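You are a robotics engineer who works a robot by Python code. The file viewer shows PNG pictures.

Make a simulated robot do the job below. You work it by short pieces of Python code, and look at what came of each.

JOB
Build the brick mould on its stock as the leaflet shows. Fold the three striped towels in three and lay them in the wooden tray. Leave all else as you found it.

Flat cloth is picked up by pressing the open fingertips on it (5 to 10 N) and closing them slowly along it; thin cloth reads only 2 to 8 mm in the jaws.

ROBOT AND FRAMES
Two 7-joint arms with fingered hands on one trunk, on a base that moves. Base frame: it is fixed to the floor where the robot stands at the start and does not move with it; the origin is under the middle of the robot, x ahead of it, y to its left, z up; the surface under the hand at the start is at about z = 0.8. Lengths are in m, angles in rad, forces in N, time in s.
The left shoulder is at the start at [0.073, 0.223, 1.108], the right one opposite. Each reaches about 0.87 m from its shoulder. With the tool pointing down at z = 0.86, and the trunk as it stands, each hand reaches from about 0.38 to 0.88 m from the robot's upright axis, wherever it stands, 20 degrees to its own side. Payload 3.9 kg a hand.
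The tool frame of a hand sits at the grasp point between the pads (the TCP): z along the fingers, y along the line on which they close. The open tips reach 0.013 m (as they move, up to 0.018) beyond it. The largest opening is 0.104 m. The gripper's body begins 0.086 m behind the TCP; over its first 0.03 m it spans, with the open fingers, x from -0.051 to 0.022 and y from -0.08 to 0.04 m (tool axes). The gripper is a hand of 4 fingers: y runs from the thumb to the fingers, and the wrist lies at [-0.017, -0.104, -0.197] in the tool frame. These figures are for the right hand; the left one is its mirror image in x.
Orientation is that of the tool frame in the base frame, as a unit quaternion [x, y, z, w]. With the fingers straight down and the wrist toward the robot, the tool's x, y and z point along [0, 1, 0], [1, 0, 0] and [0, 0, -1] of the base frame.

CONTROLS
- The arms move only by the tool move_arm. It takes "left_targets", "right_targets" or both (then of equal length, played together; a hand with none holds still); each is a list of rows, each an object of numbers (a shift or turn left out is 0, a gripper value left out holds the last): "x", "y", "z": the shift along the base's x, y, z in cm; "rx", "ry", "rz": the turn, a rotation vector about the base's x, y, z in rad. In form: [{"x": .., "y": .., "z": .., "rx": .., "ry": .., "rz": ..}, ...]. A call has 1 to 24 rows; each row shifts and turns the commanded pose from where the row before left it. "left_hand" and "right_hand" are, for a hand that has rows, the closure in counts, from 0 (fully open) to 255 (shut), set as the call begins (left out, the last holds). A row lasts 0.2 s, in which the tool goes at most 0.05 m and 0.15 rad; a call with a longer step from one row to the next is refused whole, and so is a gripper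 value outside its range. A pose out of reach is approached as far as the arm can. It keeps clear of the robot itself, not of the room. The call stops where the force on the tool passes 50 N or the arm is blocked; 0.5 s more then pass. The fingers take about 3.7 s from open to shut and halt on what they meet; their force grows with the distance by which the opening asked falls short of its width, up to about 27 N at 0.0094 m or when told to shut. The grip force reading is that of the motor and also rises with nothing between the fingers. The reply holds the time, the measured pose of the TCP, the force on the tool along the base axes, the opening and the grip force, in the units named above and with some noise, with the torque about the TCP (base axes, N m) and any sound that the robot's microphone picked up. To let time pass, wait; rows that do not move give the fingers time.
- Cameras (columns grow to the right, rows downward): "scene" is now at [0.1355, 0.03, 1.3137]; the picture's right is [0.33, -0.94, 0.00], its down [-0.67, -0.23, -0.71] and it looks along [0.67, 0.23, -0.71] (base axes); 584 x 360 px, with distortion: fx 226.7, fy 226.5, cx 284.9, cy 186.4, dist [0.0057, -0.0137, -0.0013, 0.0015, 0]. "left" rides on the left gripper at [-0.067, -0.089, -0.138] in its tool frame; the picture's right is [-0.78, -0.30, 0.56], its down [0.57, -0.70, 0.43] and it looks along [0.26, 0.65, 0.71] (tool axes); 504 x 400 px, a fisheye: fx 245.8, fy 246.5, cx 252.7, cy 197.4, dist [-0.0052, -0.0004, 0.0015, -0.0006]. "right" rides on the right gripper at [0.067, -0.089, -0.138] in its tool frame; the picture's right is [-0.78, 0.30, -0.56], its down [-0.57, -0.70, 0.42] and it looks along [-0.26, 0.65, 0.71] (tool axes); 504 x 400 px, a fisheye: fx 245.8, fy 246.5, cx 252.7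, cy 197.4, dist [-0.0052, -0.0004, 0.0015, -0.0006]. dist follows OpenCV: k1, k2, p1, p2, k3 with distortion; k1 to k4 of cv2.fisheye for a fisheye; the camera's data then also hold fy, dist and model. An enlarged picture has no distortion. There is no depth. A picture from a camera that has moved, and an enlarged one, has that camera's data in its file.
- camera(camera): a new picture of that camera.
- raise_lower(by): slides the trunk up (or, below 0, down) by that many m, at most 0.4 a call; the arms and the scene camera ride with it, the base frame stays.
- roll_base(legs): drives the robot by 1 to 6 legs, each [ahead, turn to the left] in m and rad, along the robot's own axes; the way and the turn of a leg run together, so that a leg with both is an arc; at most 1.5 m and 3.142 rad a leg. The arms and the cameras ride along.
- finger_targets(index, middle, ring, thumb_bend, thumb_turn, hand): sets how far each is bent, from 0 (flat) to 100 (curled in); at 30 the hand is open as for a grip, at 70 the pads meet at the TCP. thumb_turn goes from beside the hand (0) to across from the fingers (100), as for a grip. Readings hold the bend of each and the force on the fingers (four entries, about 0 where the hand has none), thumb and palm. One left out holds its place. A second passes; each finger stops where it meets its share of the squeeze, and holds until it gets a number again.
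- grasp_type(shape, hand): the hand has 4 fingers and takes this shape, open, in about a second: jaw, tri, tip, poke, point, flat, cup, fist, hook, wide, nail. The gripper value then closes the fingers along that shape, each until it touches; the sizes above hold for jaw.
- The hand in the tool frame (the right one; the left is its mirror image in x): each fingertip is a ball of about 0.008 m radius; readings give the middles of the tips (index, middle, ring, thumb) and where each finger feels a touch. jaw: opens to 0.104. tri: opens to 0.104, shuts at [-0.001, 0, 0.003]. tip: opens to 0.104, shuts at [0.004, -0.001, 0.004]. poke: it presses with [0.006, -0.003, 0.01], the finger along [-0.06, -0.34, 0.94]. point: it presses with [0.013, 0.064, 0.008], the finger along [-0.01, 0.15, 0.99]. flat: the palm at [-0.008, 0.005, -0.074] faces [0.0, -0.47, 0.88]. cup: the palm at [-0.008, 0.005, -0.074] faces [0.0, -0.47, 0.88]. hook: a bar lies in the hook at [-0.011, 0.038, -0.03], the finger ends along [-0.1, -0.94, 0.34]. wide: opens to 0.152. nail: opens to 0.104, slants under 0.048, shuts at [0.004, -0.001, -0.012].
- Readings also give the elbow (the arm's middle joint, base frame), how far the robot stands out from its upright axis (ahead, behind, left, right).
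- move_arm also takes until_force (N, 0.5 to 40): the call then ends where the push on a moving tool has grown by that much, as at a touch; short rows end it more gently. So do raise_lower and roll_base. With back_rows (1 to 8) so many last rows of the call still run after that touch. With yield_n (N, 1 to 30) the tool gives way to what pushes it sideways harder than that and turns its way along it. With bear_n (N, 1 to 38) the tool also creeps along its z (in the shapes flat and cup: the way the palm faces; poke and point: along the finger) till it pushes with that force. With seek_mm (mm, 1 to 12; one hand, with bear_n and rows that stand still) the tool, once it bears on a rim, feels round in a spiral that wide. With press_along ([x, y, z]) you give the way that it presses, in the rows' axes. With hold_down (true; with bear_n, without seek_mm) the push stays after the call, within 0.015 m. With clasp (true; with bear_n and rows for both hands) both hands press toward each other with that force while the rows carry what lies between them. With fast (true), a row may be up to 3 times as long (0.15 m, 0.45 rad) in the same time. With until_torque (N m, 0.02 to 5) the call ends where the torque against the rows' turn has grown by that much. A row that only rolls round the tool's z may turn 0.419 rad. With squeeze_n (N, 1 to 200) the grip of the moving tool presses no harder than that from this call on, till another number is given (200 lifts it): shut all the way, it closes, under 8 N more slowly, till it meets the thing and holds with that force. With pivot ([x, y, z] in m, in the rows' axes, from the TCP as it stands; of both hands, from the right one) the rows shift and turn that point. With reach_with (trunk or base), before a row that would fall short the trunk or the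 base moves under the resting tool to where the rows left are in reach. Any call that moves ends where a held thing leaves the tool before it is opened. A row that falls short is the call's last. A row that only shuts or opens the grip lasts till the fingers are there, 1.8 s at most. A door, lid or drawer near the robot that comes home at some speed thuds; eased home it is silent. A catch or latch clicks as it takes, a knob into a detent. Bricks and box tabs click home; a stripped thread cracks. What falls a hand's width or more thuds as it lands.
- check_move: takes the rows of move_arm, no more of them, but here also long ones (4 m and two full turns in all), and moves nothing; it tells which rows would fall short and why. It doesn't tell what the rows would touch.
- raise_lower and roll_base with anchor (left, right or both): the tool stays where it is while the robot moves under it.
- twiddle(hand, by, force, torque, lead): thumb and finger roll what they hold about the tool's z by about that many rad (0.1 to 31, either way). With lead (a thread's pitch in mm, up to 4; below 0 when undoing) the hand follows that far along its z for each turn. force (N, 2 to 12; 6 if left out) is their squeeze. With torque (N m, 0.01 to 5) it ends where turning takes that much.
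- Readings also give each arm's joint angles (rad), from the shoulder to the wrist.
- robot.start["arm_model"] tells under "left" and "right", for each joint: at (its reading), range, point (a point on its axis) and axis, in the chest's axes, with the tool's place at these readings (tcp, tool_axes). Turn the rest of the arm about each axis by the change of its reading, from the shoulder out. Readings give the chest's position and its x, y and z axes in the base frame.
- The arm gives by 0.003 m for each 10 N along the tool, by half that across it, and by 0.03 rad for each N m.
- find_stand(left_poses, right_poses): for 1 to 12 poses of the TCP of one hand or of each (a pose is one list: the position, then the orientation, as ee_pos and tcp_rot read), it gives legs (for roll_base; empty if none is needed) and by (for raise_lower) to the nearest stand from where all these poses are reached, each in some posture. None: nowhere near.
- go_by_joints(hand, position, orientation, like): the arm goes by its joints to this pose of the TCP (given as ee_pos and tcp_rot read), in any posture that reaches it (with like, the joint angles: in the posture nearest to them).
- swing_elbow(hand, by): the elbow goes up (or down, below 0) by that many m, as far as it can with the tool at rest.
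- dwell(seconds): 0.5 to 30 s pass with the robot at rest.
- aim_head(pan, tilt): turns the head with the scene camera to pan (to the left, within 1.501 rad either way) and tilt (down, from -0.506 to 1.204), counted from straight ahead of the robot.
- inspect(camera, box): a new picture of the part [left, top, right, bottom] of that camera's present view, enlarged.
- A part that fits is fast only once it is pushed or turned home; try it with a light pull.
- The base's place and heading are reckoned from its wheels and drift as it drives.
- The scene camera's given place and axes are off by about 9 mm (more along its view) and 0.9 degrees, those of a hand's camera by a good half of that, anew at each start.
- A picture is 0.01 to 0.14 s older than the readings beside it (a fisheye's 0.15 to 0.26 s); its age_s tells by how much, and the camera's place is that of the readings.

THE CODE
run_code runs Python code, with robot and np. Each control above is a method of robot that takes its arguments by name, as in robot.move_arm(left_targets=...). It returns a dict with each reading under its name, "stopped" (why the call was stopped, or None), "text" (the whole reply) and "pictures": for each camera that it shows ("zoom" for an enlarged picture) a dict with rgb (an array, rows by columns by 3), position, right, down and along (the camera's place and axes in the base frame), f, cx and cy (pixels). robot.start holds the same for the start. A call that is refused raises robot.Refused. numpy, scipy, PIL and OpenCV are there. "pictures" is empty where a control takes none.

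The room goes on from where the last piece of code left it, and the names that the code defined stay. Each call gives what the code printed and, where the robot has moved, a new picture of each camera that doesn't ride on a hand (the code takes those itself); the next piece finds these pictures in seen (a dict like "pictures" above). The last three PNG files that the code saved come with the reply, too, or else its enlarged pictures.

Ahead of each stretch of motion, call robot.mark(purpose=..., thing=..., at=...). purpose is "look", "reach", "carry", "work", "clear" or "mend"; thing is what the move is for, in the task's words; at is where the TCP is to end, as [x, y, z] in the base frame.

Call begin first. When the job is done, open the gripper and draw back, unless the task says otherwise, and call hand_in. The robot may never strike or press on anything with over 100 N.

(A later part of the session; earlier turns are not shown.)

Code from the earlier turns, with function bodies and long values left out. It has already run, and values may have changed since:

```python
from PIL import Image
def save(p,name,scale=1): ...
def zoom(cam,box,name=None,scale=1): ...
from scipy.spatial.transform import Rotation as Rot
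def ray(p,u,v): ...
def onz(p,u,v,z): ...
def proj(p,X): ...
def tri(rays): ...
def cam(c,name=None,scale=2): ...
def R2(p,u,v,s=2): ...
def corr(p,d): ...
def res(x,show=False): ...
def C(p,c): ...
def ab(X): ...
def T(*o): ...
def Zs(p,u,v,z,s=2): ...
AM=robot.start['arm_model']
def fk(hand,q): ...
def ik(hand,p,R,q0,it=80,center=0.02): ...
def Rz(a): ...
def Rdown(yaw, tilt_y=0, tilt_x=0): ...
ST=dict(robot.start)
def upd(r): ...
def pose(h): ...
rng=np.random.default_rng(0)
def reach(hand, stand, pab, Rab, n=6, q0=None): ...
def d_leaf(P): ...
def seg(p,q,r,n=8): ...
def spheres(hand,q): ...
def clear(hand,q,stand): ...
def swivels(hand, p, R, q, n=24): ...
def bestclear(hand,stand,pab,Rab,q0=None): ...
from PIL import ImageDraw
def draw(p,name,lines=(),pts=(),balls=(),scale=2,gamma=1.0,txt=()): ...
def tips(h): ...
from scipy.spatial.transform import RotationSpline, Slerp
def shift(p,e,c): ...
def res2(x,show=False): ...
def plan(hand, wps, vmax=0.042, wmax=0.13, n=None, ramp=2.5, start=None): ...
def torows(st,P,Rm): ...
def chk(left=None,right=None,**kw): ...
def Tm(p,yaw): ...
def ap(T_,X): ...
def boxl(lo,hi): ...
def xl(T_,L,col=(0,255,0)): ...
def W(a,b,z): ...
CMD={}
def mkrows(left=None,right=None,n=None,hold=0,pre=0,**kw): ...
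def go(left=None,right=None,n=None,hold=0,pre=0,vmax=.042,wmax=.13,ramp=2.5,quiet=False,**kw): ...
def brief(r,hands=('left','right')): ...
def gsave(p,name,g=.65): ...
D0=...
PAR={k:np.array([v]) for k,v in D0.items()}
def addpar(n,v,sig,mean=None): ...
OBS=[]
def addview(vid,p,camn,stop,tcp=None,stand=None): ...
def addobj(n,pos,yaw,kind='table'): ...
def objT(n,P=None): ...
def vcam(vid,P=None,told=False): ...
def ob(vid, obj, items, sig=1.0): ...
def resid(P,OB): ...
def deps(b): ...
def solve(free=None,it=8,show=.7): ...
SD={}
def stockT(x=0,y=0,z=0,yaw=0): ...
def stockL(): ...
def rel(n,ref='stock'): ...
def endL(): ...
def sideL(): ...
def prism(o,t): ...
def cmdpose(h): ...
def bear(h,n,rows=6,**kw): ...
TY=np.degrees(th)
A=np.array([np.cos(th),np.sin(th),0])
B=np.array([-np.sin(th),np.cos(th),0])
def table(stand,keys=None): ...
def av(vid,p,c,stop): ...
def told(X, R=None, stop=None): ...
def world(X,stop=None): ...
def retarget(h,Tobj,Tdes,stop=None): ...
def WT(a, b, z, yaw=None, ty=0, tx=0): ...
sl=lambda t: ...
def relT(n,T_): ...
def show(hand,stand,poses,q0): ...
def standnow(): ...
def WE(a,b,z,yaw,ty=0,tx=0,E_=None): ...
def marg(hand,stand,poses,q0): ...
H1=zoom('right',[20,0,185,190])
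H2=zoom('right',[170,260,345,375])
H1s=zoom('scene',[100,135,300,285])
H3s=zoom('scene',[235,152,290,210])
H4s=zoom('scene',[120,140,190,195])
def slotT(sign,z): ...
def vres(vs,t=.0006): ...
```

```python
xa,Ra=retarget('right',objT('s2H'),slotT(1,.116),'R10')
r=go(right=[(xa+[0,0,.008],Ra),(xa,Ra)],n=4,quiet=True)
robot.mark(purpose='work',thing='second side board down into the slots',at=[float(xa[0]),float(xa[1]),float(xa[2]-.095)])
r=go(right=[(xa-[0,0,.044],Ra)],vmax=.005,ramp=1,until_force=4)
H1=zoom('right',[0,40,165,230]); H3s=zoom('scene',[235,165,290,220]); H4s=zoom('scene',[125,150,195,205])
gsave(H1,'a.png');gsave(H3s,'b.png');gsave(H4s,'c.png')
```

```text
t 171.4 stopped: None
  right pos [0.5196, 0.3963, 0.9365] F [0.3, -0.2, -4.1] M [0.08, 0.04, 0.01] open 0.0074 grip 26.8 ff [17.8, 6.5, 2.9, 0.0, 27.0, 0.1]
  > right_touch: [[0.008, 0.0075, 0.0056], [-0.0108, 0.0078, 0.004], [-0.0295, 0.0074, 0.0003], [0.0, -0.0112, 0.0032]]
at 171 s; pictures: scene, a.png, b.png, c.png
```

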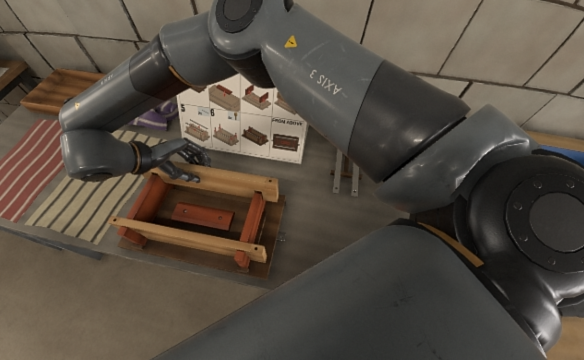

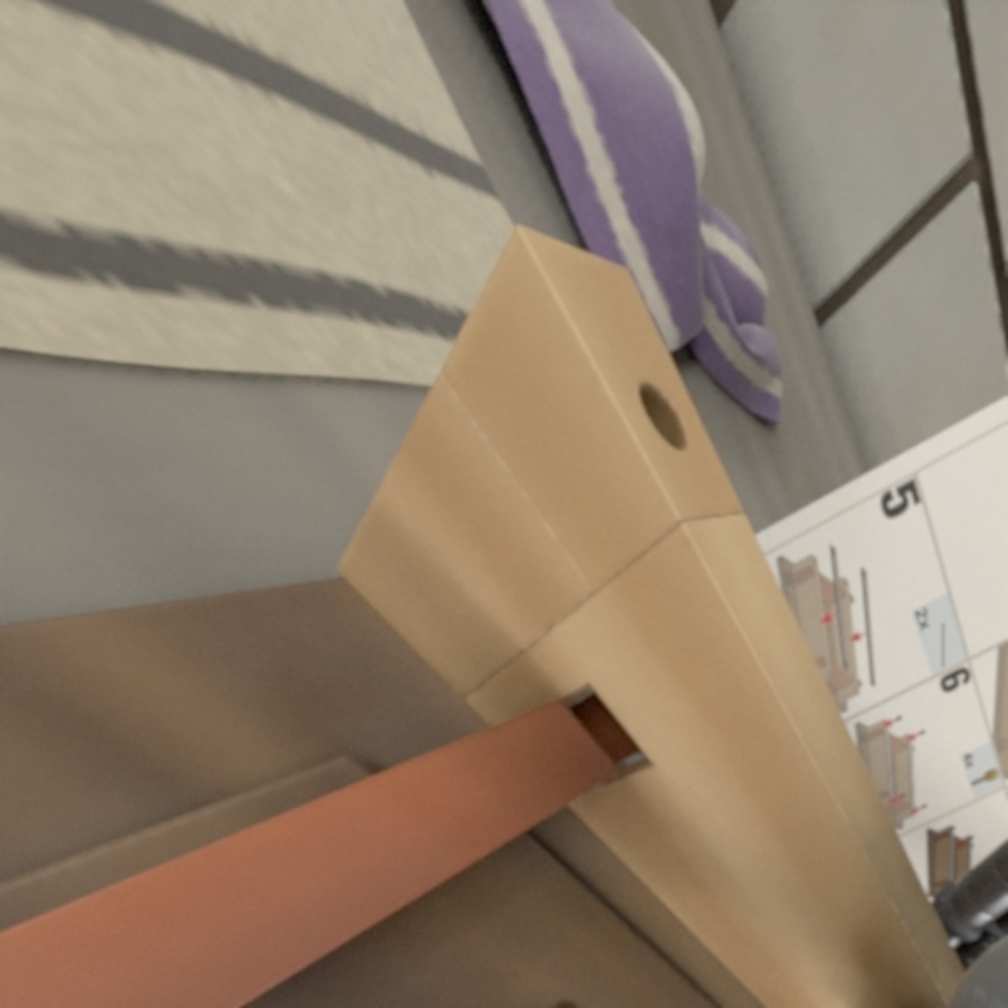

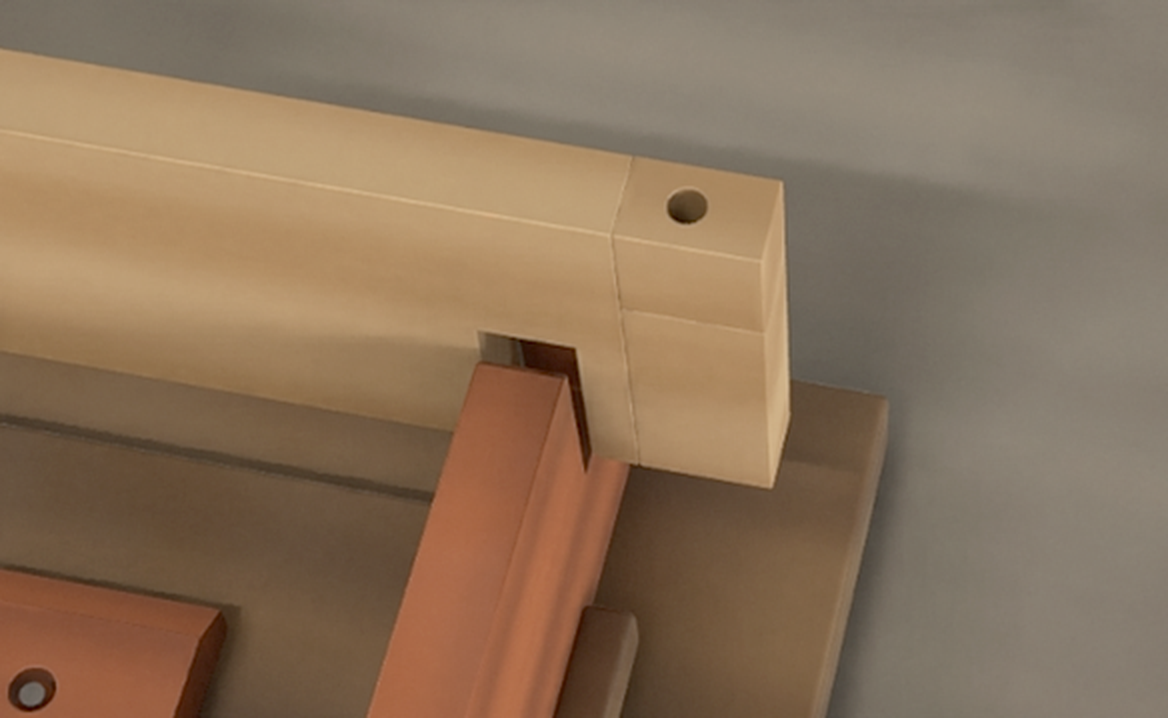

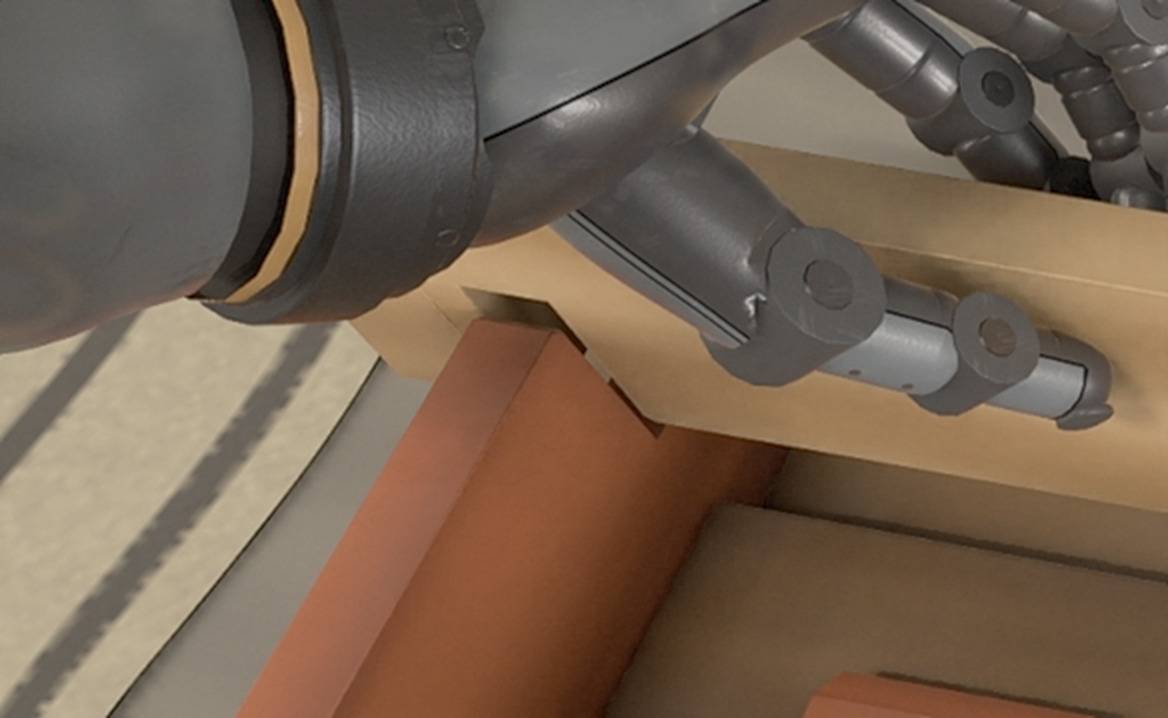

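```python
r=go(right=[(xa-[0,0,.100]+.0005*B,Ra)],vmax=.004,ramp=1,until_force=7); print('expected z',xa[2]-.095)
H3s=zoom('scene',[100,150,300,285]); gsave(H3s,'b.png')
```

```text
t 175.2 stopped: stopped in row 15 (right hand): the force on the tool changed by as much as was asked; the commanded pose now lies on the row's line, as far along as the tool got
  right pos [0.5195, 0.3961, 0.8852] F [-1.0, 1.3, -2.3] M [0.05, -0.04, 0.0] open 0.0074 grip 27.1 ff [18.2, 6.5, 2.8, 0.0, 28.1, 0.0]
  > right_touch: [[0.0081, 0.0077, 0.0045], [-0.0115, 0.0074, 0.0025], [-0.0311, 0.0072, 0.0005], [-0.0001, -0.0106, 0.0036]]
expected z 0.8855459001011567
at 175 s; pictures: scene, b.png
```

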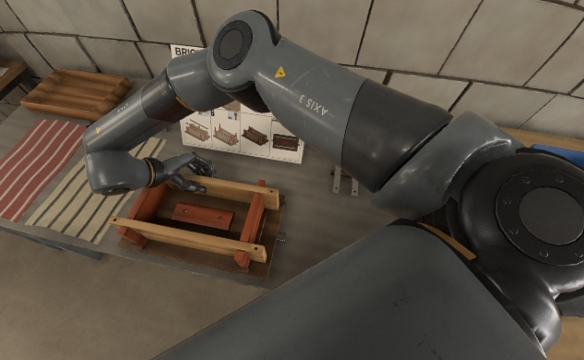

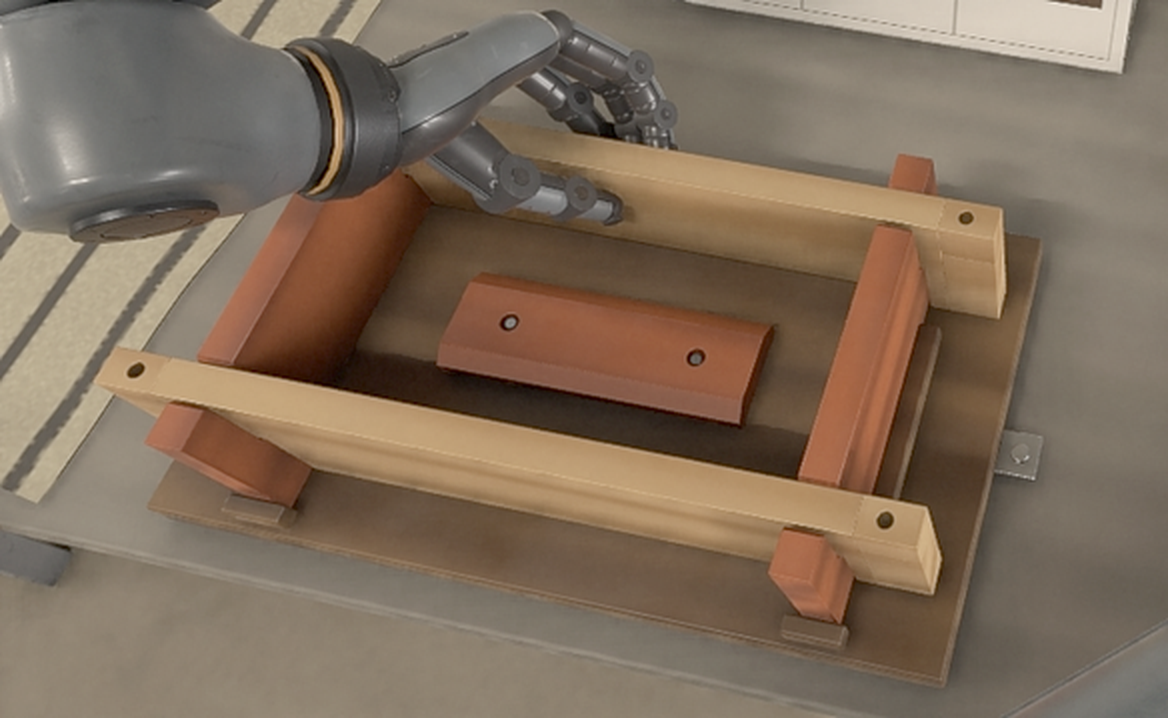

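```python
st=standnow(); print(st,ST['right_joint angles'])
def allsol(hand,stand,pab,Rab,n=30):
    Rs=Rz(np.radians(stand[2])); p=Rs.T@(np.array(pab)-[stand[0],stand[1],1.1077+stand[3]]); R=Rs.T@Rab; rg=np.array(AM[hand]['range']); S=[]
    for i in range(n):
        q,e,er,m=ik(hand,p,R,rg[:,0]+rng.random(7)*(rg[:,1]-rg[:,0]))
        if e<.002 and er<.02 and not any(np.abs(q-s_[1]).max()<.5 for s_ in S): S.append((m,q))
    for m,q in sorted(S,key=lambda t:-t[0]): print('   ',round(m,2),q.round(2),np.round(clear(hand,q,stand),3),'elbow',(Rs@fk(hand,q)[2][3]+[stand[0],stand[1],1.1077+stand[3]]).round(2))
print('barA +90'); allsol('right',st,(.864,-.086,.82),Rdown(90))
print('front 0'); allsol('right',st,(.443,.261,.92),Rdown(0))
print('back 180'); allsol('right',st,(.591,.261,.92),Rdown(180))
E=PAR['E_R10'][:3].copy()
rows=mkrows(right=[WE(.591,.27,.96,0,-20),WE(.70,.05,.99,40,0),WE(.864,-.086,.88,90,0),WE(.864,-.086,.82,90,0)]); print(len(rows['right_targets'])); print(robot.check_move(**rows)['text'])
```

```text
(np.float64(0.20892407196948867), np.float64(-0.04431725317710135), np.float64(40.154813639439475), 0.1192000000000002) [1.681, 0.136, -1.894, 1.061, -1.702, 1.693, -1.429]
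barA +90
    1.17 [ 0.08  1.38 -0.59  1.29 -0.85  0.84  1.61] [0.084 0.157 0.032] elbow [ 0.62 -0.36  1.16]
    0.98 [ 0.58  1.58 -1.4   1.4  -0.28  0.65  1.31] [0.084 0.153 0.032] elbow [ 0.65 -0.34  1.22]
    0.89 [-0.05  1.25 -0.19  1.62  1.78 -0.94 -1.01] [0.084 0.149 0.032] elbow [ 0.6  -0.37  1.13]
    0.8 [-0.04  0.95  0.06  1.23 -1.53  1.2   1.76] [0.084 0.154 0.032] elbow [ 0.57 -0.34  1.06]
    0.23 [ 1.17  0.08  1.87  1.34 -0.61 -1.77 -2.14] [0.084 0.149 0.032] elbow [0.62 0.01 1.11]
    0.15 [1.41 0.22 2.42 1.62 2.13 1.6  0.48] [0.084 0.144 0.032] elbow [0.65 0.02 1.18]
front 0
    0.55 [ 2.01  0.15 -1.87  1.68 -1.61  1.42 -0.56] [0.31  0.477 0.132] elbow [0.55 0.09 1.34]
    0.09 [ 1.86  0.23 -1.82  2.07  1.36 -1.57  2.92] [0.31  0.441 0.132] elbow [0.58 0.08 1.31]
    0.09 [ 2.44 -0.   -2.03  2.05  1.77 -1.01  2.92] [0.31  0.582 0.132] elbow [0.44 0.09 1.42]
back 180
    0.63 [ 1.26  0.68 -1.44  1.22 -0.98  1.38  1.32] [0.158 0.331 0.132] elbow [ 0.69 -0.06  1.18]
    0.54 [ 1.12  0.67 -1.1   1.57  1.92 -1.47 -1.41] [0.158 0.331 0.132] elbow [ 0.68 -0.07  1.16]
    0.05 [ 2.09  0.25 -2.52  1.29 -2.77 -1.13 -2.28] [0.161 0.334 0.132] elbow [0.57 0.07 1.36]
19
right hand would fall short: row 12, 13, 14, 15, 16, 17 (row 12: joint 7 at its end (1 is at the shoulder); short by 0.01 m and 0.035 rad; another posture of the arm reaches the last pose; with reach_with the robot looks for a place from which the rows are in reach)
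right fingertips at the last pose, as now bent (base frame): [[0.855, 0.11, 0.816], [0.873, 0.115, 0.818], [0.893, 0.12, 0.821], [0.869, 0.084, 0.818]]
at 175 s; pictures: scene
```

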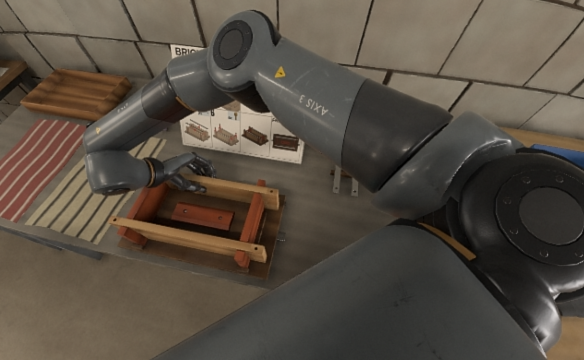

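```python
def sol(hand,stand,pab,Rab,q0):
    b=reach(hand,stand,pab,Rab,n=1,q0=np.array(q0)); return b[1]
def trace(hand,stand,qa,qb,n=11):
    Rs=Rz(np.radians(stand[2])); o=np.array([stand[0],stand[1],1.1077+stand[3]])
    for t in np.linspace(0,1,n):
        q=qa+(qb-qa)*t; x,R_,pts,_=fk(hand,q); Rt=Rs@R_
        print(round(t,1),(Rs@x+o).round(2),'z',Rt[:,2].round(1),'y',Rt[:,1].round(1),np.round(clear(hand,q,stand),2))
qa=sol('right',st,(.60,.24,1.0),Rdown(0,-15),ST['right_joint angles']); qb=sol('right',st,(.84,-.10,.93),Rdown(90),[.58,1.58,-1.4,1.4,-.28,.65,1.31]); print(qa,qb); trace('right',st,qa,qb)
def follow(hand,stand,poses,q0,n=6):
    q=np.array(q0,float); Rs=Rz(np.radians(stand[2])); o=np.array([stand[0],stand[1],1.1077+stand[3]])
    x,R_,_,_=fk(hand,q); prev=(Rs@x+o,Rs@R_)
    for p,Rr in poses:
        sl=Slerp([0,1],Rot.from_matrix([prev[1],Rr])); worst=(9,9); bad=0
        for t in np.linspace(0,1,n+1)[1:]:
            pp=prev[0]+(np.array(p)-prev[0])*t; q,e,er,m=ik(hand,Rs.T@(pp-o),Rs.T@sl(t).as_matrix(),q,it=25)
            worst=(min(worst[0],m),min(worst[1],min(clear(hand,q,stand)))); bad=max(bad,e+.3*er)
        print(np.round(p,3),'margin %.2f clear %.3f err %.3f'%(*worst,bad),q.round(2)); prev=(np.array(p),Rr)
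    return q
q=follow('right',st,[((.864,-.086,.82),Rdown(90)),((.75,-.086,.97),Rdown(100)),((.6,.1,.97),Rdown(150)),((.591,.261,.92),Rdown(180)),((.443,.261,.92),Rdown(180))],qb)
```

```text
[ 2.0053  0.547  -1.9066  1.6316 -1.5647  1.5444 -1.1583] [ 0.4404  1.9022 -1.158   1.6763 -0.3239  0.7158  1.4515]
0.0 [0.6  0.24 1.  ] z [-0.  -0.3 -1. ] y [ 1.  0. -0.] [0.21 0.4  0.21]
0.1 [0.59 0.24 0.98] z [-0.3 -0.  -1. ] y [ 0.9 -0.4 -0.3] [0.2  0.37 0.18]
0.2 [0.58 0.23 0.96] z [-0.4  0.2 -0.9] y [ 0.6 -0.6 -0.5] [0.2  0.34 0.15]
0.3 [0.6  0.23 0.95] z [-0.4  0.5 -0.8] y [ 0.2 -0.8 -0.6] [0.19 0.32 0.14]
0.4 [0.63 0.21 0.95] z [-0.3  0.6 -0.7] y [-0.3 -0.8 -0.5] [0.12 0.31 0.13]
0.5 [0.67 0.18 0.94] z [-0.1  0.7 -0.8] y [-0.7 -0.6 -0.4] [0.08 0.28 0.12]
0.6 [0.71 0.14 0.92] z [ 0.1  0.6 -0.8] y [-1.  -0.2 -0.2] [0.06 0.24 0.12]
0.7 [0.75 0.09 0.92] z [ 0.2  0.4 -0.9] y [-1.   0.3 -0.1] [0.04 0.21 0.12]
0.8 [0.78 0.02 0.91] z [ 0.2  0.2 -1. ] y [-0.8  0.6  0. ] [0.04 0.2  0.12]
0.9 [ 0.81 -0.04  0.92] z [ 0.1  0.1 -1. ] y [-0.4  0.9  0. ] [0.02 0.19 0.13]
1.0 [ 0.84 -0.1   0.93] z [ 0.  0. -1.] y [-0.  1. -0.] [0.08 0.18 0.14]
[ 0.864 -0.086  0.82 ] margin 0.72 clear 0.032 err 0.000 [ 0.37  1.54 -1.11  1.36 -0.45  0.69  1.41]
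[ 0.75  -0.086  0.97 ] margin 0.39 clear 0.057 err 0.000 [ 0.33  2.18 -1.08  2.04 -0.19  0.68  1.28]
[0.6  0.1  0.97] margin 0.46 clear 0.112 err 0.000 [ 0.77  1.36 -0.98  1.95 -1.09  1.17  1.78]
[0.591 0.261 0.92 ] margin 0.64 clear 0.132 err 0.000 [ 1.26  0.68 -1.45  1.22 -0.97  1.37  1.32]
[0.443 0.261 0.92 ] margin 0.69 clear 0.132 err 0.000 [ 1.29  0.59 -1.49  1.52 -1.06  1.13  1.66]
at 175 s; pictures: none, as the robot has not moved
```

```python
qa=sol('right',st,(.585,.23,1.03),Rdown(0,-15),ST['right_joint angles']); qb=sol('right',st,(.79,-.13,1.0),Rdown(90),[.58,1.58,-1.4,1.4,-.28,.65,1.31]); trace('right',st,qa,qb,6)
x,Rc=pose('right'); CMD.clear()
robot.mark(purpose='clear',thing='second side board',at=[float(v) for v in WT(.585,.23,1.03)])
r=go(right=[(x+[0,0,.05]+.005*B,Rc),WE(.585,.23,1.03,0,-15)],pre=2,right_hand=140,quiet=True)
robot.mark(purpose='reach',thing='first metal strip',at=[float(v) for v in WT(.864,-.086,.82)])
p_,R_=WT(.79,-.13,1.0,90)
r=upd(robot.go_by_joints(hand='right',position=p_.tolist(),orientation=Rot.from_matrix(R_).as_quat().tolist(),like=qb.tolist())); CMD.clear(); brief(r,['right']); print(ST['right_joint angles'])
cam('right','a.png'); K1=zoom('scene',[95,155,305,290]); gsave(K1,'b.png',.75)
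```

```text
0.0 [0.59 0.23 1.03] z [-0.  -0.3 -1. ] y [ 1.  0. -0.] [0.24 0.41 0.24]
0.2 [0.58 0.21 1.  ] z [-0.4  0.2 -0.9] y [ 0.6 -0.7 -0.5] [0.22 0.34 0.19]
0.4 [0.62 0.18 0.99] z [-0.3  0.6 -0.7] y [-0.3 -0.8 -0.5] [0.15 0.31 0.17]
0.6 [0.69 0.1  0.98] z [ 0.1  0.6 -0.8] y [-1.  -0.2 -0.2] [0.1  0.25 0.17]
0.8 [ 0.75 -0.01  0.97] z [ 0.2  0.3 -0.9] y [-0.8  0.6  0. ] [0.11 0.23 0.18]
1.0 [ 0.79 -0.13  1.  ] z [-0.  0. -1.] y [-0.  1. -0.] [0.13 0.23 0.21]
t 182.5 stopped: None
  right pos [0.8025, 0.0393, 1.0002] F [-0.1, 1.4, 0.5] M [-0.23, -0.02, 0.04] open 0.0474 grip 0.1 ff [0.0, 0.0, 0.0, 0.0, 0.1, 0.0]
[0.578, 2.232, -1.321, 1.941, -0.192, 0.763, 1.365]
at 183 s; pictures: scene, a.png, b.png
```

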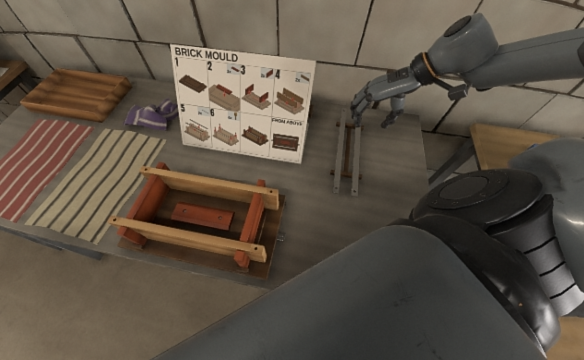

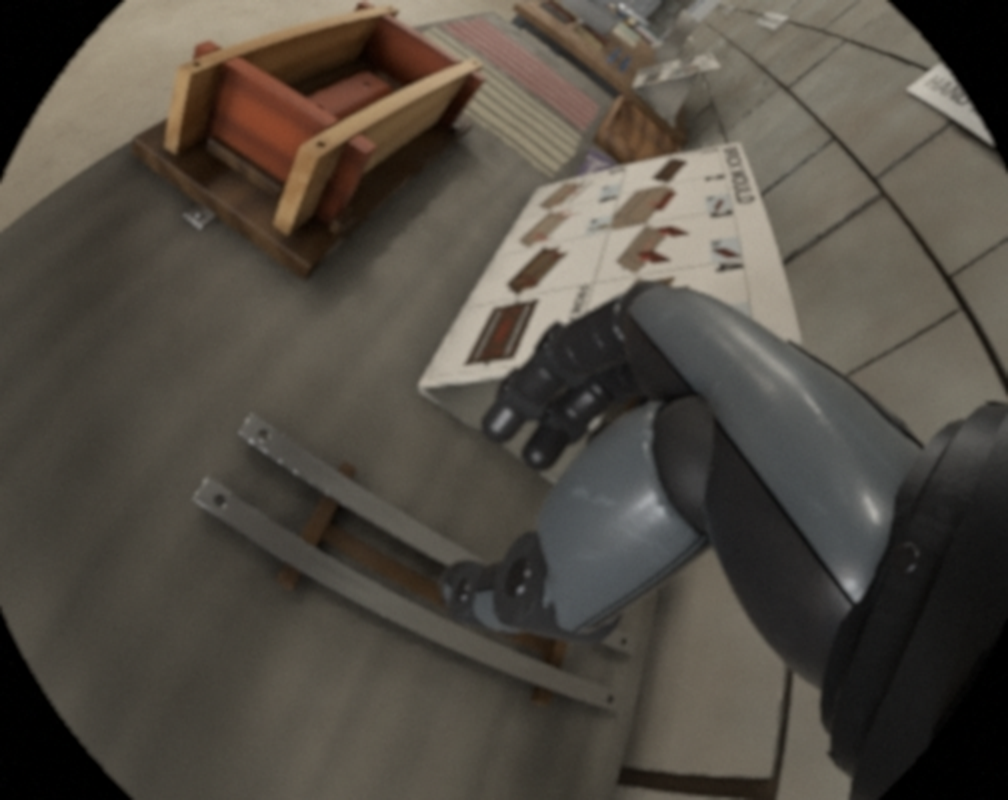

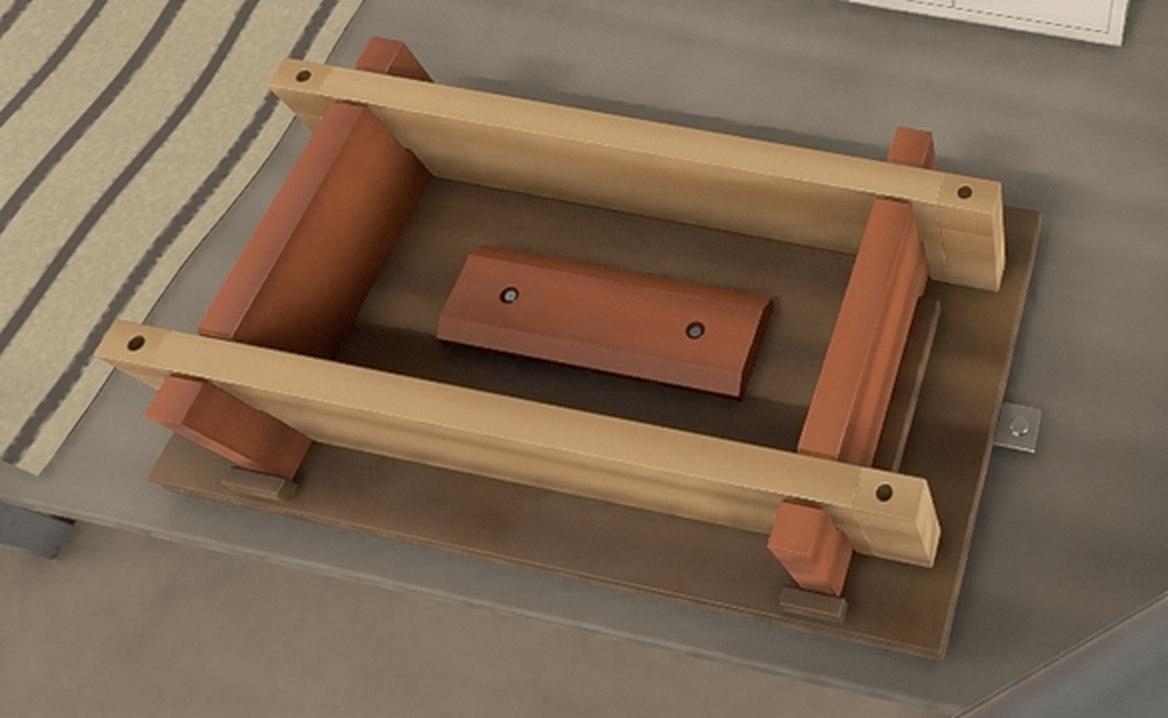

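```python
MOS=[]
def mosaic(items,name,size=84,sc=4,gamma=.7,cols=3,circle=None):
    # items: (view id, camera, stop, world point); each tile is a sharp crop round the point
    global MOS; MOS=[]; tiles=[]
    for vid,c,stop,X in items:
        full=cam(c); av('_t',full,c,stop); u,v=proj(vcam('_t'),X)[0]; Wd,Ht=(584,360) if c=='scene' else (504,400); hw=46 if c=='scene' else 36
        hh=28 if c=='scene' else 36
        u=np.clip(u,hw,Wd-hw); v=np.clip(v,hh,Ht-hh)
        p=zoom(c,[u-hw,v-hh,u+hw,v+hh]); av(vid,p,c,stop); u,v=proj(vcam(vid),X)[0]
        H_,W_=p['rgb'].shape[:2]; u0=int(np.clip(round(u-size/2),0,W_-size)); v0=int(np.clip(round(v-size/2),0,H_-size))
        rgb=255*(p['rgb'][v0:v0+size,u0:u0+size].astype(np.float32)/255)**gamma
        im=Image.fromarray(rgb.astype(np.uint8)).resize((size*sc,size*sc),Image.BICUBIC); d=ImageDraw.Draw(im)
        f=lambda Y:(proj(vcam(vid),Y)-[u0,v0]+.5)*sc-.5
        a_,b_=f(X)[0]; d.line([(a_-4,b_),(a_+4,b_)],fill=(0,255,0)); d.line([(a_,b_-4),(a_,b_+4)],fill=(0,255,0)); d.text((3,3),vid,fill=(255,255,0))
        if circle:
            t=np.linspace(0,2*np.pi,40); d.line([tuple(q) for q in f(X+circle*np.stack([np.cos(t),np.sin(t),0*t],1))],fill=(0,255,0))
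        tiles.append(im); MOS.append((vid,u0,v0))
    n=len(tiles); S_=size*sc; rows=(n+cols-1)//cols; M=Image.new('RGB',(min(n,cols)*S_,rows*S_))
    for i,im in enumerate(tiles): M.paste(im,((i%cols)*S_,(i//cols)*S_))
    M.save(name); MOS.append((S_,sc,cols))
def mob(obj,e,u,v,sig=.6):
    S_,sc,cols=MOS[-1]; i=int(v//S_)*cols+int(u//S_); vid,u0,v0=MOS[i]
    uu=(u%S_+.5)/sc-.5+u0; vv=(v%S_+.5)/sc-.5+v0
    ob(vid,obj,{e:((uu+.5)*2-.5,(vv+.5)*2-.5)},sig)
def hole(n,s_,z=None): return ap(objT(n),[s_*PAR['gS'][0],0,PAR['gH'][0] if z is None else z])
av('m0',K1,'scene','S4')
for n,sg_ in(('sB',1),('sF',-1)): addpar('O_'+n,[*slotT(sg_,.0209)[0],0,0,np.radians(TY+90)],[1,1,.0005,.003,.002,3])
ob('m0','sB',{'gS,0,gH':(303,76),'-gS,0,gH':(964,192),'-gL,-gT,gH':(1002,183),'-gL,gT,0':(999,291),'gL,-gT,gH':(285,58)})
ob('m0','sF',{'gS,0,gH':(136,343),'-gS,0,gH':(884,492),'-gL,-gT,gH':(924,477),'-gL,gT,0':(931,567),'gL,-gT,gH':(117,320)})
ob('m0','stock',{'0,dS,dH':(511,295),'0,-dS,dH':(696,330),'0,-sy,sZ':(1019,426)})
solve(free=['O_sB','O_sF']); print(rel('sB'),rel('sF'))
mosaic([('m1','scene','S4',hole('sB',1)),('m2','scene','S4',hole('sB',-1)),('m3','scene','S4',hole('sF',1)),('m4','scene','S4',hole('sF',-1))],'b.png',circle=.0036,cols=2,sc=5)
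r=upd(robot.grasp_type(shape='tri',hand='right'))
E=np.zeros(3); wp=[WE(.84,-.095,.90,90),WE(.864,-.0864,.852,90)]
r=go(right=wp,right_hand=165,vmax=.025,hold=2); print(ST['right_fingertips'])
cam('right','a.png')
```

```text
n 10 rms mm 0.46 []
(array([73.3, -1.4, 20.9]), array([90.26,  0.01, -0.08])) (array([-74.8,  -0.9,  20.5]), array([90.44,  0.07,  0.03]))
t 185.8 stopped: None
  right pos [0.8648, 0.0972, 0.8518] F [-0.3, 1.2, 0.3] M [-0.21, -0.04, 0.03] open 0.0355 grip 0.1 ff [0.0, 0.1, 0.1, 0.0, 0.0, 0.1]
  > right_mean force: [0.02, 1.39, 0.43]
[[0.0092, 0.0261, 0.0045], [-0.0109, 0.0258, 0.0031], [-0.0306, -0.0064, -0.0534], [0.0003, -0.0276, 0.0031]]
at 186 s; pictures: scene, b.png, a.png
```

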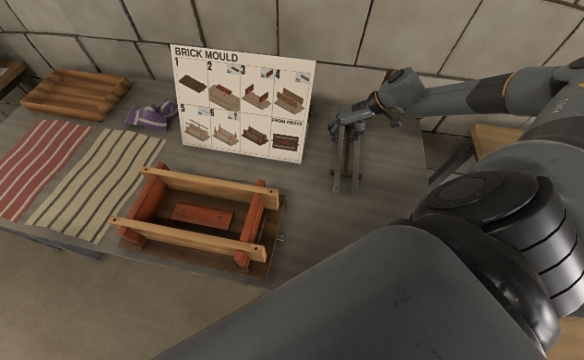

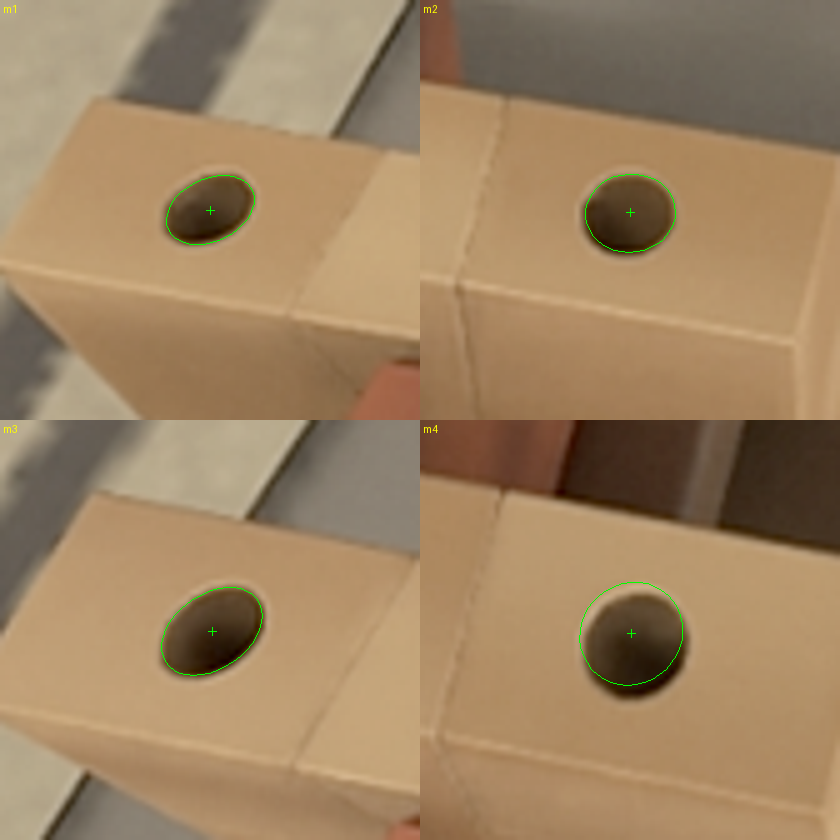

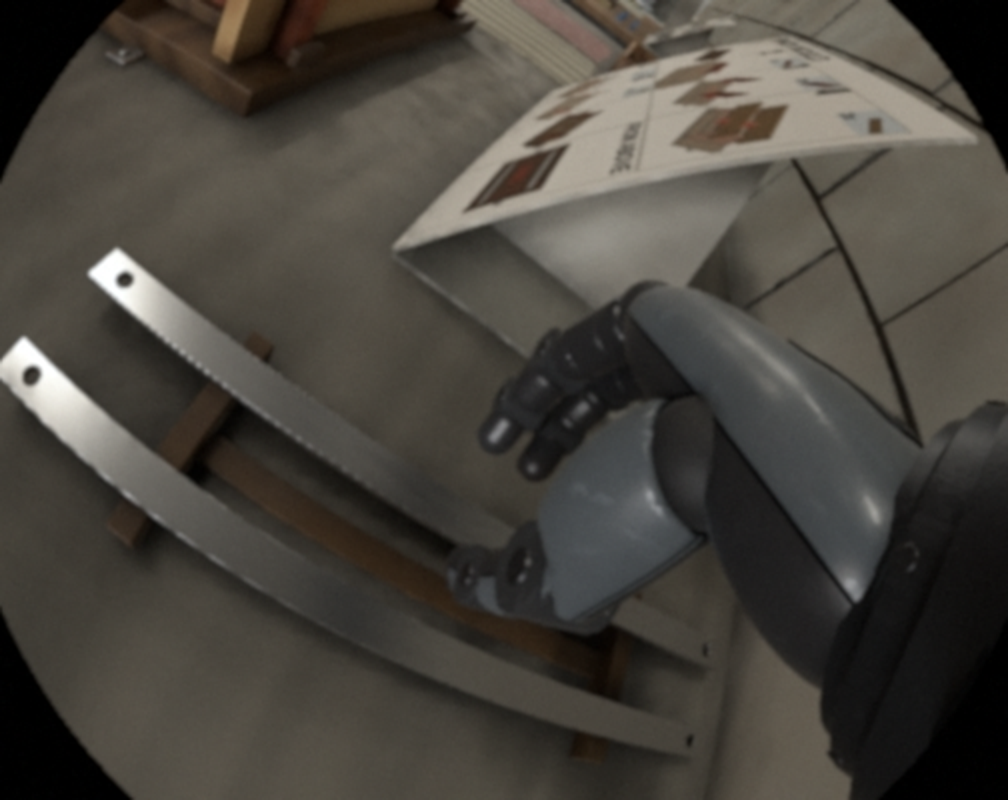

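```python
mob('sB','gS,0,gH',210,209);mob('sB','-gS,0,gH',630,213);mob('sF','gS,0,gH',212,631);mob('sF','-gS,0,gH',636,645)
bz=PAR['bZ'][0]
mosaic([('n1','right','R11',hole('barA',-1,bz)),('n2','right','R11',hole('barB',-1,bz)),('n3','right','R11',hole('barA',1,bz)),('n4','right','R11',hole('barB',1,bz)),('n5','scene','S4',hole('barA',-1,bz)),('n6','scene','S4',hole('barB',-1,bz))],'b.png',size=130,sc=3,circle=.0036)
V=zoom('right',[30,110,150,230]); gsave(V,'a.png',.6)
```

```text
at 186 s; pictures: b.png, a.png
```

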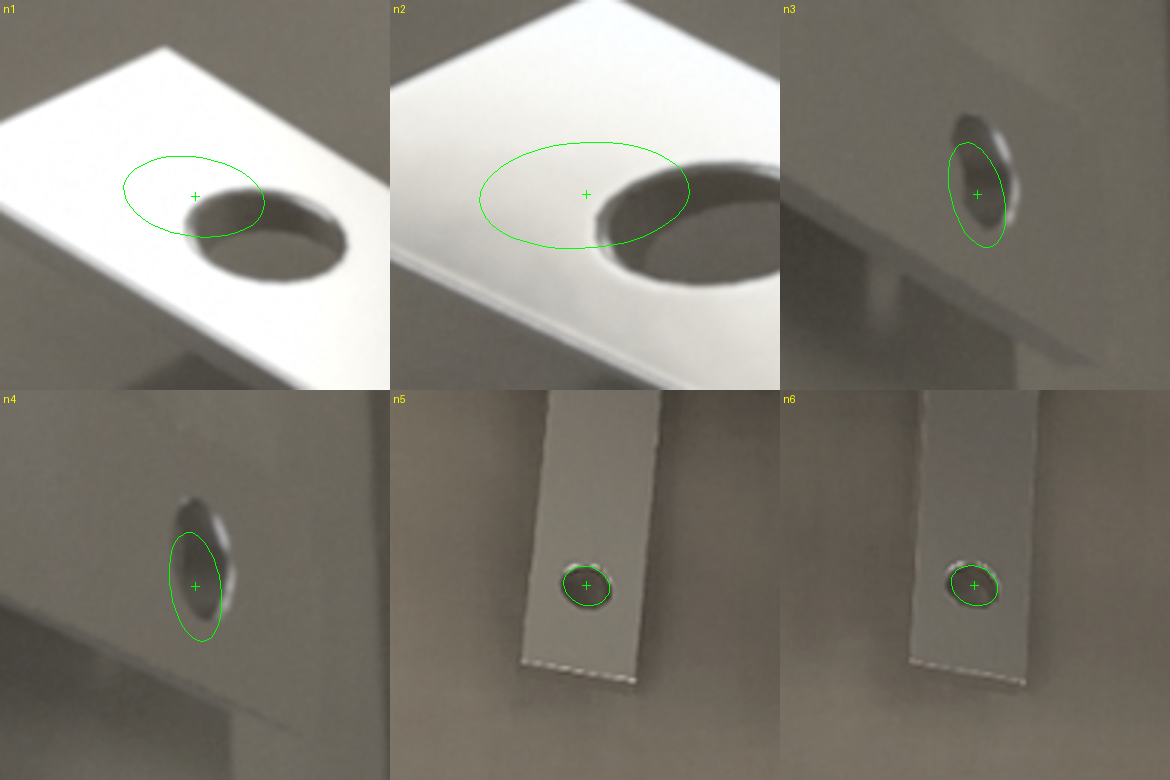

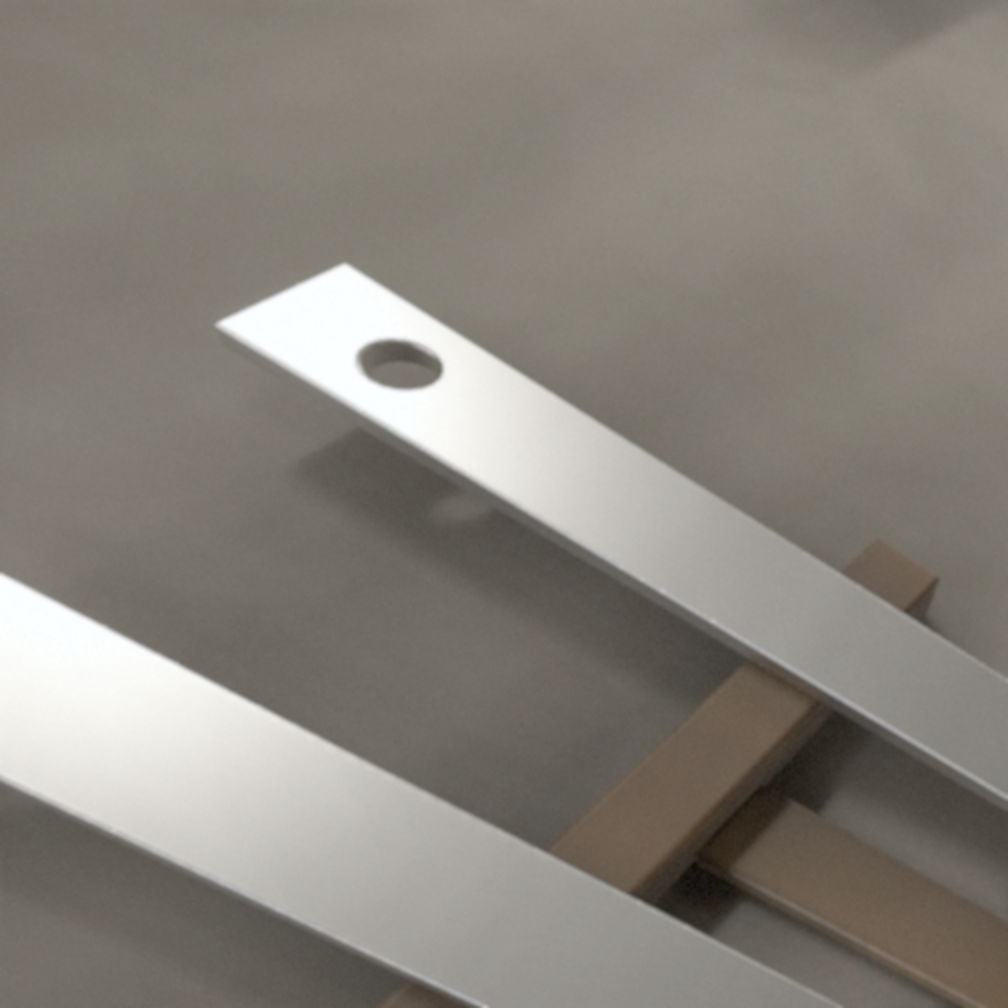

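```python
mob('barA','-gS,0,bZ',266,235);mob('barB','-gS,0,bZ',716,223);mob('barA','gS,0,bZ',986,171);mob('barB','gS,0,bZ',205,558);mob('barA','-gS,0,bZ',587,585);mob('barB','-gS,0,bZ',973,584)
av('n7',V,'right','R11'); D0['bT']=.004; addpar('bT',[.004],[.002])
ob('n7','barA',{'-bL,bW,bZ':(345,262),'-bL,-bW,bZ':(215,325),'-bL,-bW,bZ-bT':(226,347),'-bL,-bW,bZ|bL,-bW,bZ':(1000,793),'-bL,-bW,bZ-bT|bL,-bW,bZ-bT':(1000,810)},.6)
solve(show=2.3); print(PAR['E_R11'],{k:PAR[k] for k in('bT','bZ','bW','bL','gS')},SD['E_R11']); vres(['n%d'%i for i in range(1,8)],.0004)
n7=vcam('n7'); print('spine',[ab(Zs(n7,900,935,z)) for z in(.803,.806)],[ab(Zs(n7,900,848,z)) for z in(.803,.806)])
print(ab(objT('barA')[0]),np.degrees(PAR['O_barA'][5])-TY)
```

```text
n 576 rms mm 0.59 [('tmp', 's2', 'gL,gT,0', np.float64(3.0))]
[-0.0015 -0.0015  0.002  -0.0011  0.0067 -0.0001] {'bT': array([0.0051]), 'bZ': array([0.0186]), 'bW': array([0.0089]), 'bL': array([0.189]), 'gS': array([0.1733])} [0.0014 0.0016 0.0007 0.0039 0.003  0.0025]
[]
spine [array([ 0.7921, -0.1155,  0.803 ]), array([ 0.7922, -0.1164,  0.806 ])] [array([ 0.7839, -0.1038,  0.803 ]), array([ 0.7841, -0.1048,  0.806 ])]
[ 0.8656 -0.0847  0.7999] 0.1756913068022019
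at 186 s; pictures: none, as the robot has not moved
```

```python
E=PAR['E_R11'][:3].copy(); aA,bA,_=ab(objT('barA')[0])
gp,Rg=WE(aA,bA+.0008,.8197,90.2); Rg=Rot.from_rotvec(-PAR['E_R11'][3:]).as_matrix()@Rg
r=go(right=[(gp,Rg)],vmax=.01,right_hand=175,quiet=True); print(ST['right_ee_pos'],gp,ST['right_opening'],ST['right_finger forces'])
r=upd(robot.move_arm(right_targets=[dict(z=0.)]*3,right_hand=255,squeeze_n=12)); brief(r,['right']); print(ST['right_fingertips'])
V=zoom('right',[190,190,330,330]); gsave(V,'a.png',.6)
```

```text
[0.8672, 0.1029, 0.8176] [0.8677 0.1028 0.8177] 0.0329 [0.1, 0.0, 0.0, 0.1, 0.0, 0.0]
t 189.6 stopped: None
  right pos [0.8672, 0.1029, 0.8177] F [-0.2, 1.8, 0.7] M [-0.26, -0.02, 0.08] open 0.0126 grip 12.3 ff [5.8, 6.6, 0.0, 0.1, 12.1, 0.0]
  > right_mean force: [-0.27, 1.61, 0.78]
  > right_touch: [[0.0078, 0.0068, 0.0042], [-0.0113, 0.0062, 0.0036], -, [0.0001, -0.0109, 0.0029]]
[[0.0087, 0.0119, 0.0045], [-0.0115, 0.0123, 0.0043], [-0.0293, -0.0073, -0.0629], [0.0004, -0.0164, 0.0033]]
at 190 s; pictures: scene, a.png
```

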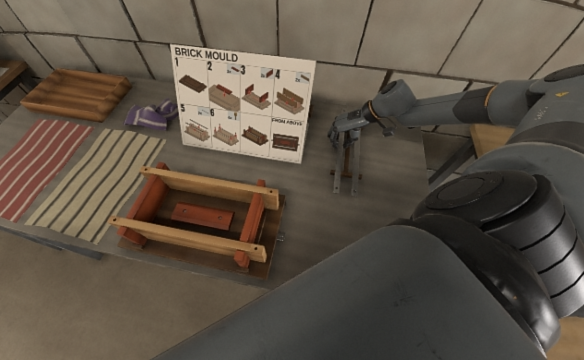

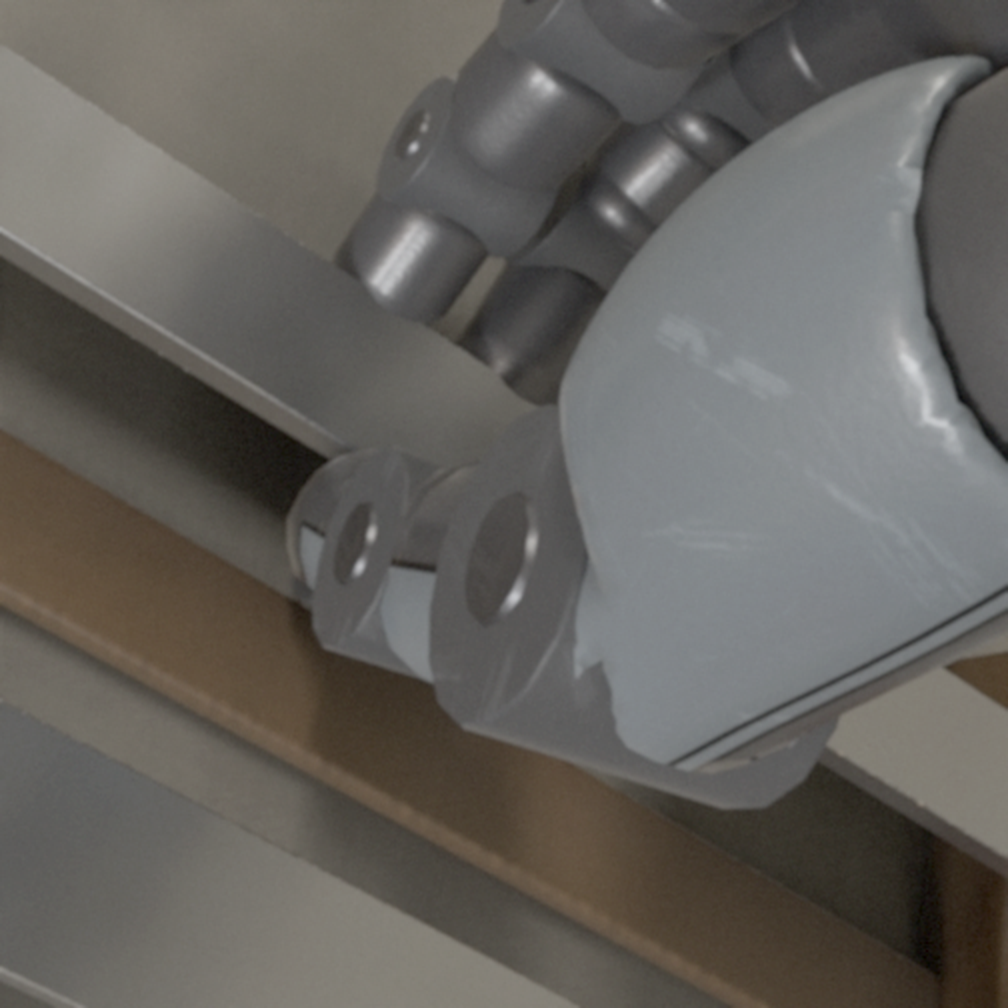

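```python
robot.mark(purpose='carry',thing='first metal strip onto the back side board',at=[float(v) for v in WT(.591,.26,.916)])
r=go(right=[(gp+[0,0,.03]-.008*A,Rg)],vmax=.007,hold=2)
V=zoom('right',[0,60,400,400]); av('o1',V,'right','R12'); PAR['E_R12'][:]=PAR['E_R11']
def barL():
    L,Wd,Z,T_=[PAR[k][0] for k in('bL','bW','bZ','bT')]; return boxl((-L,-Wd,Z-T_),(L,Wd,Z))
t_,R_=objT('barA'); Tb=(t_+[0,0,.03]-.008*A,R_)
draw(vcam('o1'),'a.png',lines=xl(Tb,barL()),gamma=.6)
V=zoom('scene',[300,80,420,205]); av('o2',V,'scene','S4'); draw(vcam('o2'),'b.png',lines=xl(Tb,barL()),gamma=.6)
```

```text
t 191.5 stopped: None
  right pos [0.8604, 0.1007, 0.8475] F [-0.2, 1.3, -1.7] M [-0.24, -0.05, 0.03] open 0.0126 grip 12.2 ff [5.6, 6.0, 0.1, 0.0, 11.7, 0.0]
  > right_mean force: [0.0, 1.33, -1.89]
  > right_touch: [[0.0085, 0.007, 0.0044], [-0.0113, 0.0054, 0.004], -, [0.0003, -0.011, 0.0026]]
at 192 s; pictures: scene, a.png, b.png
```

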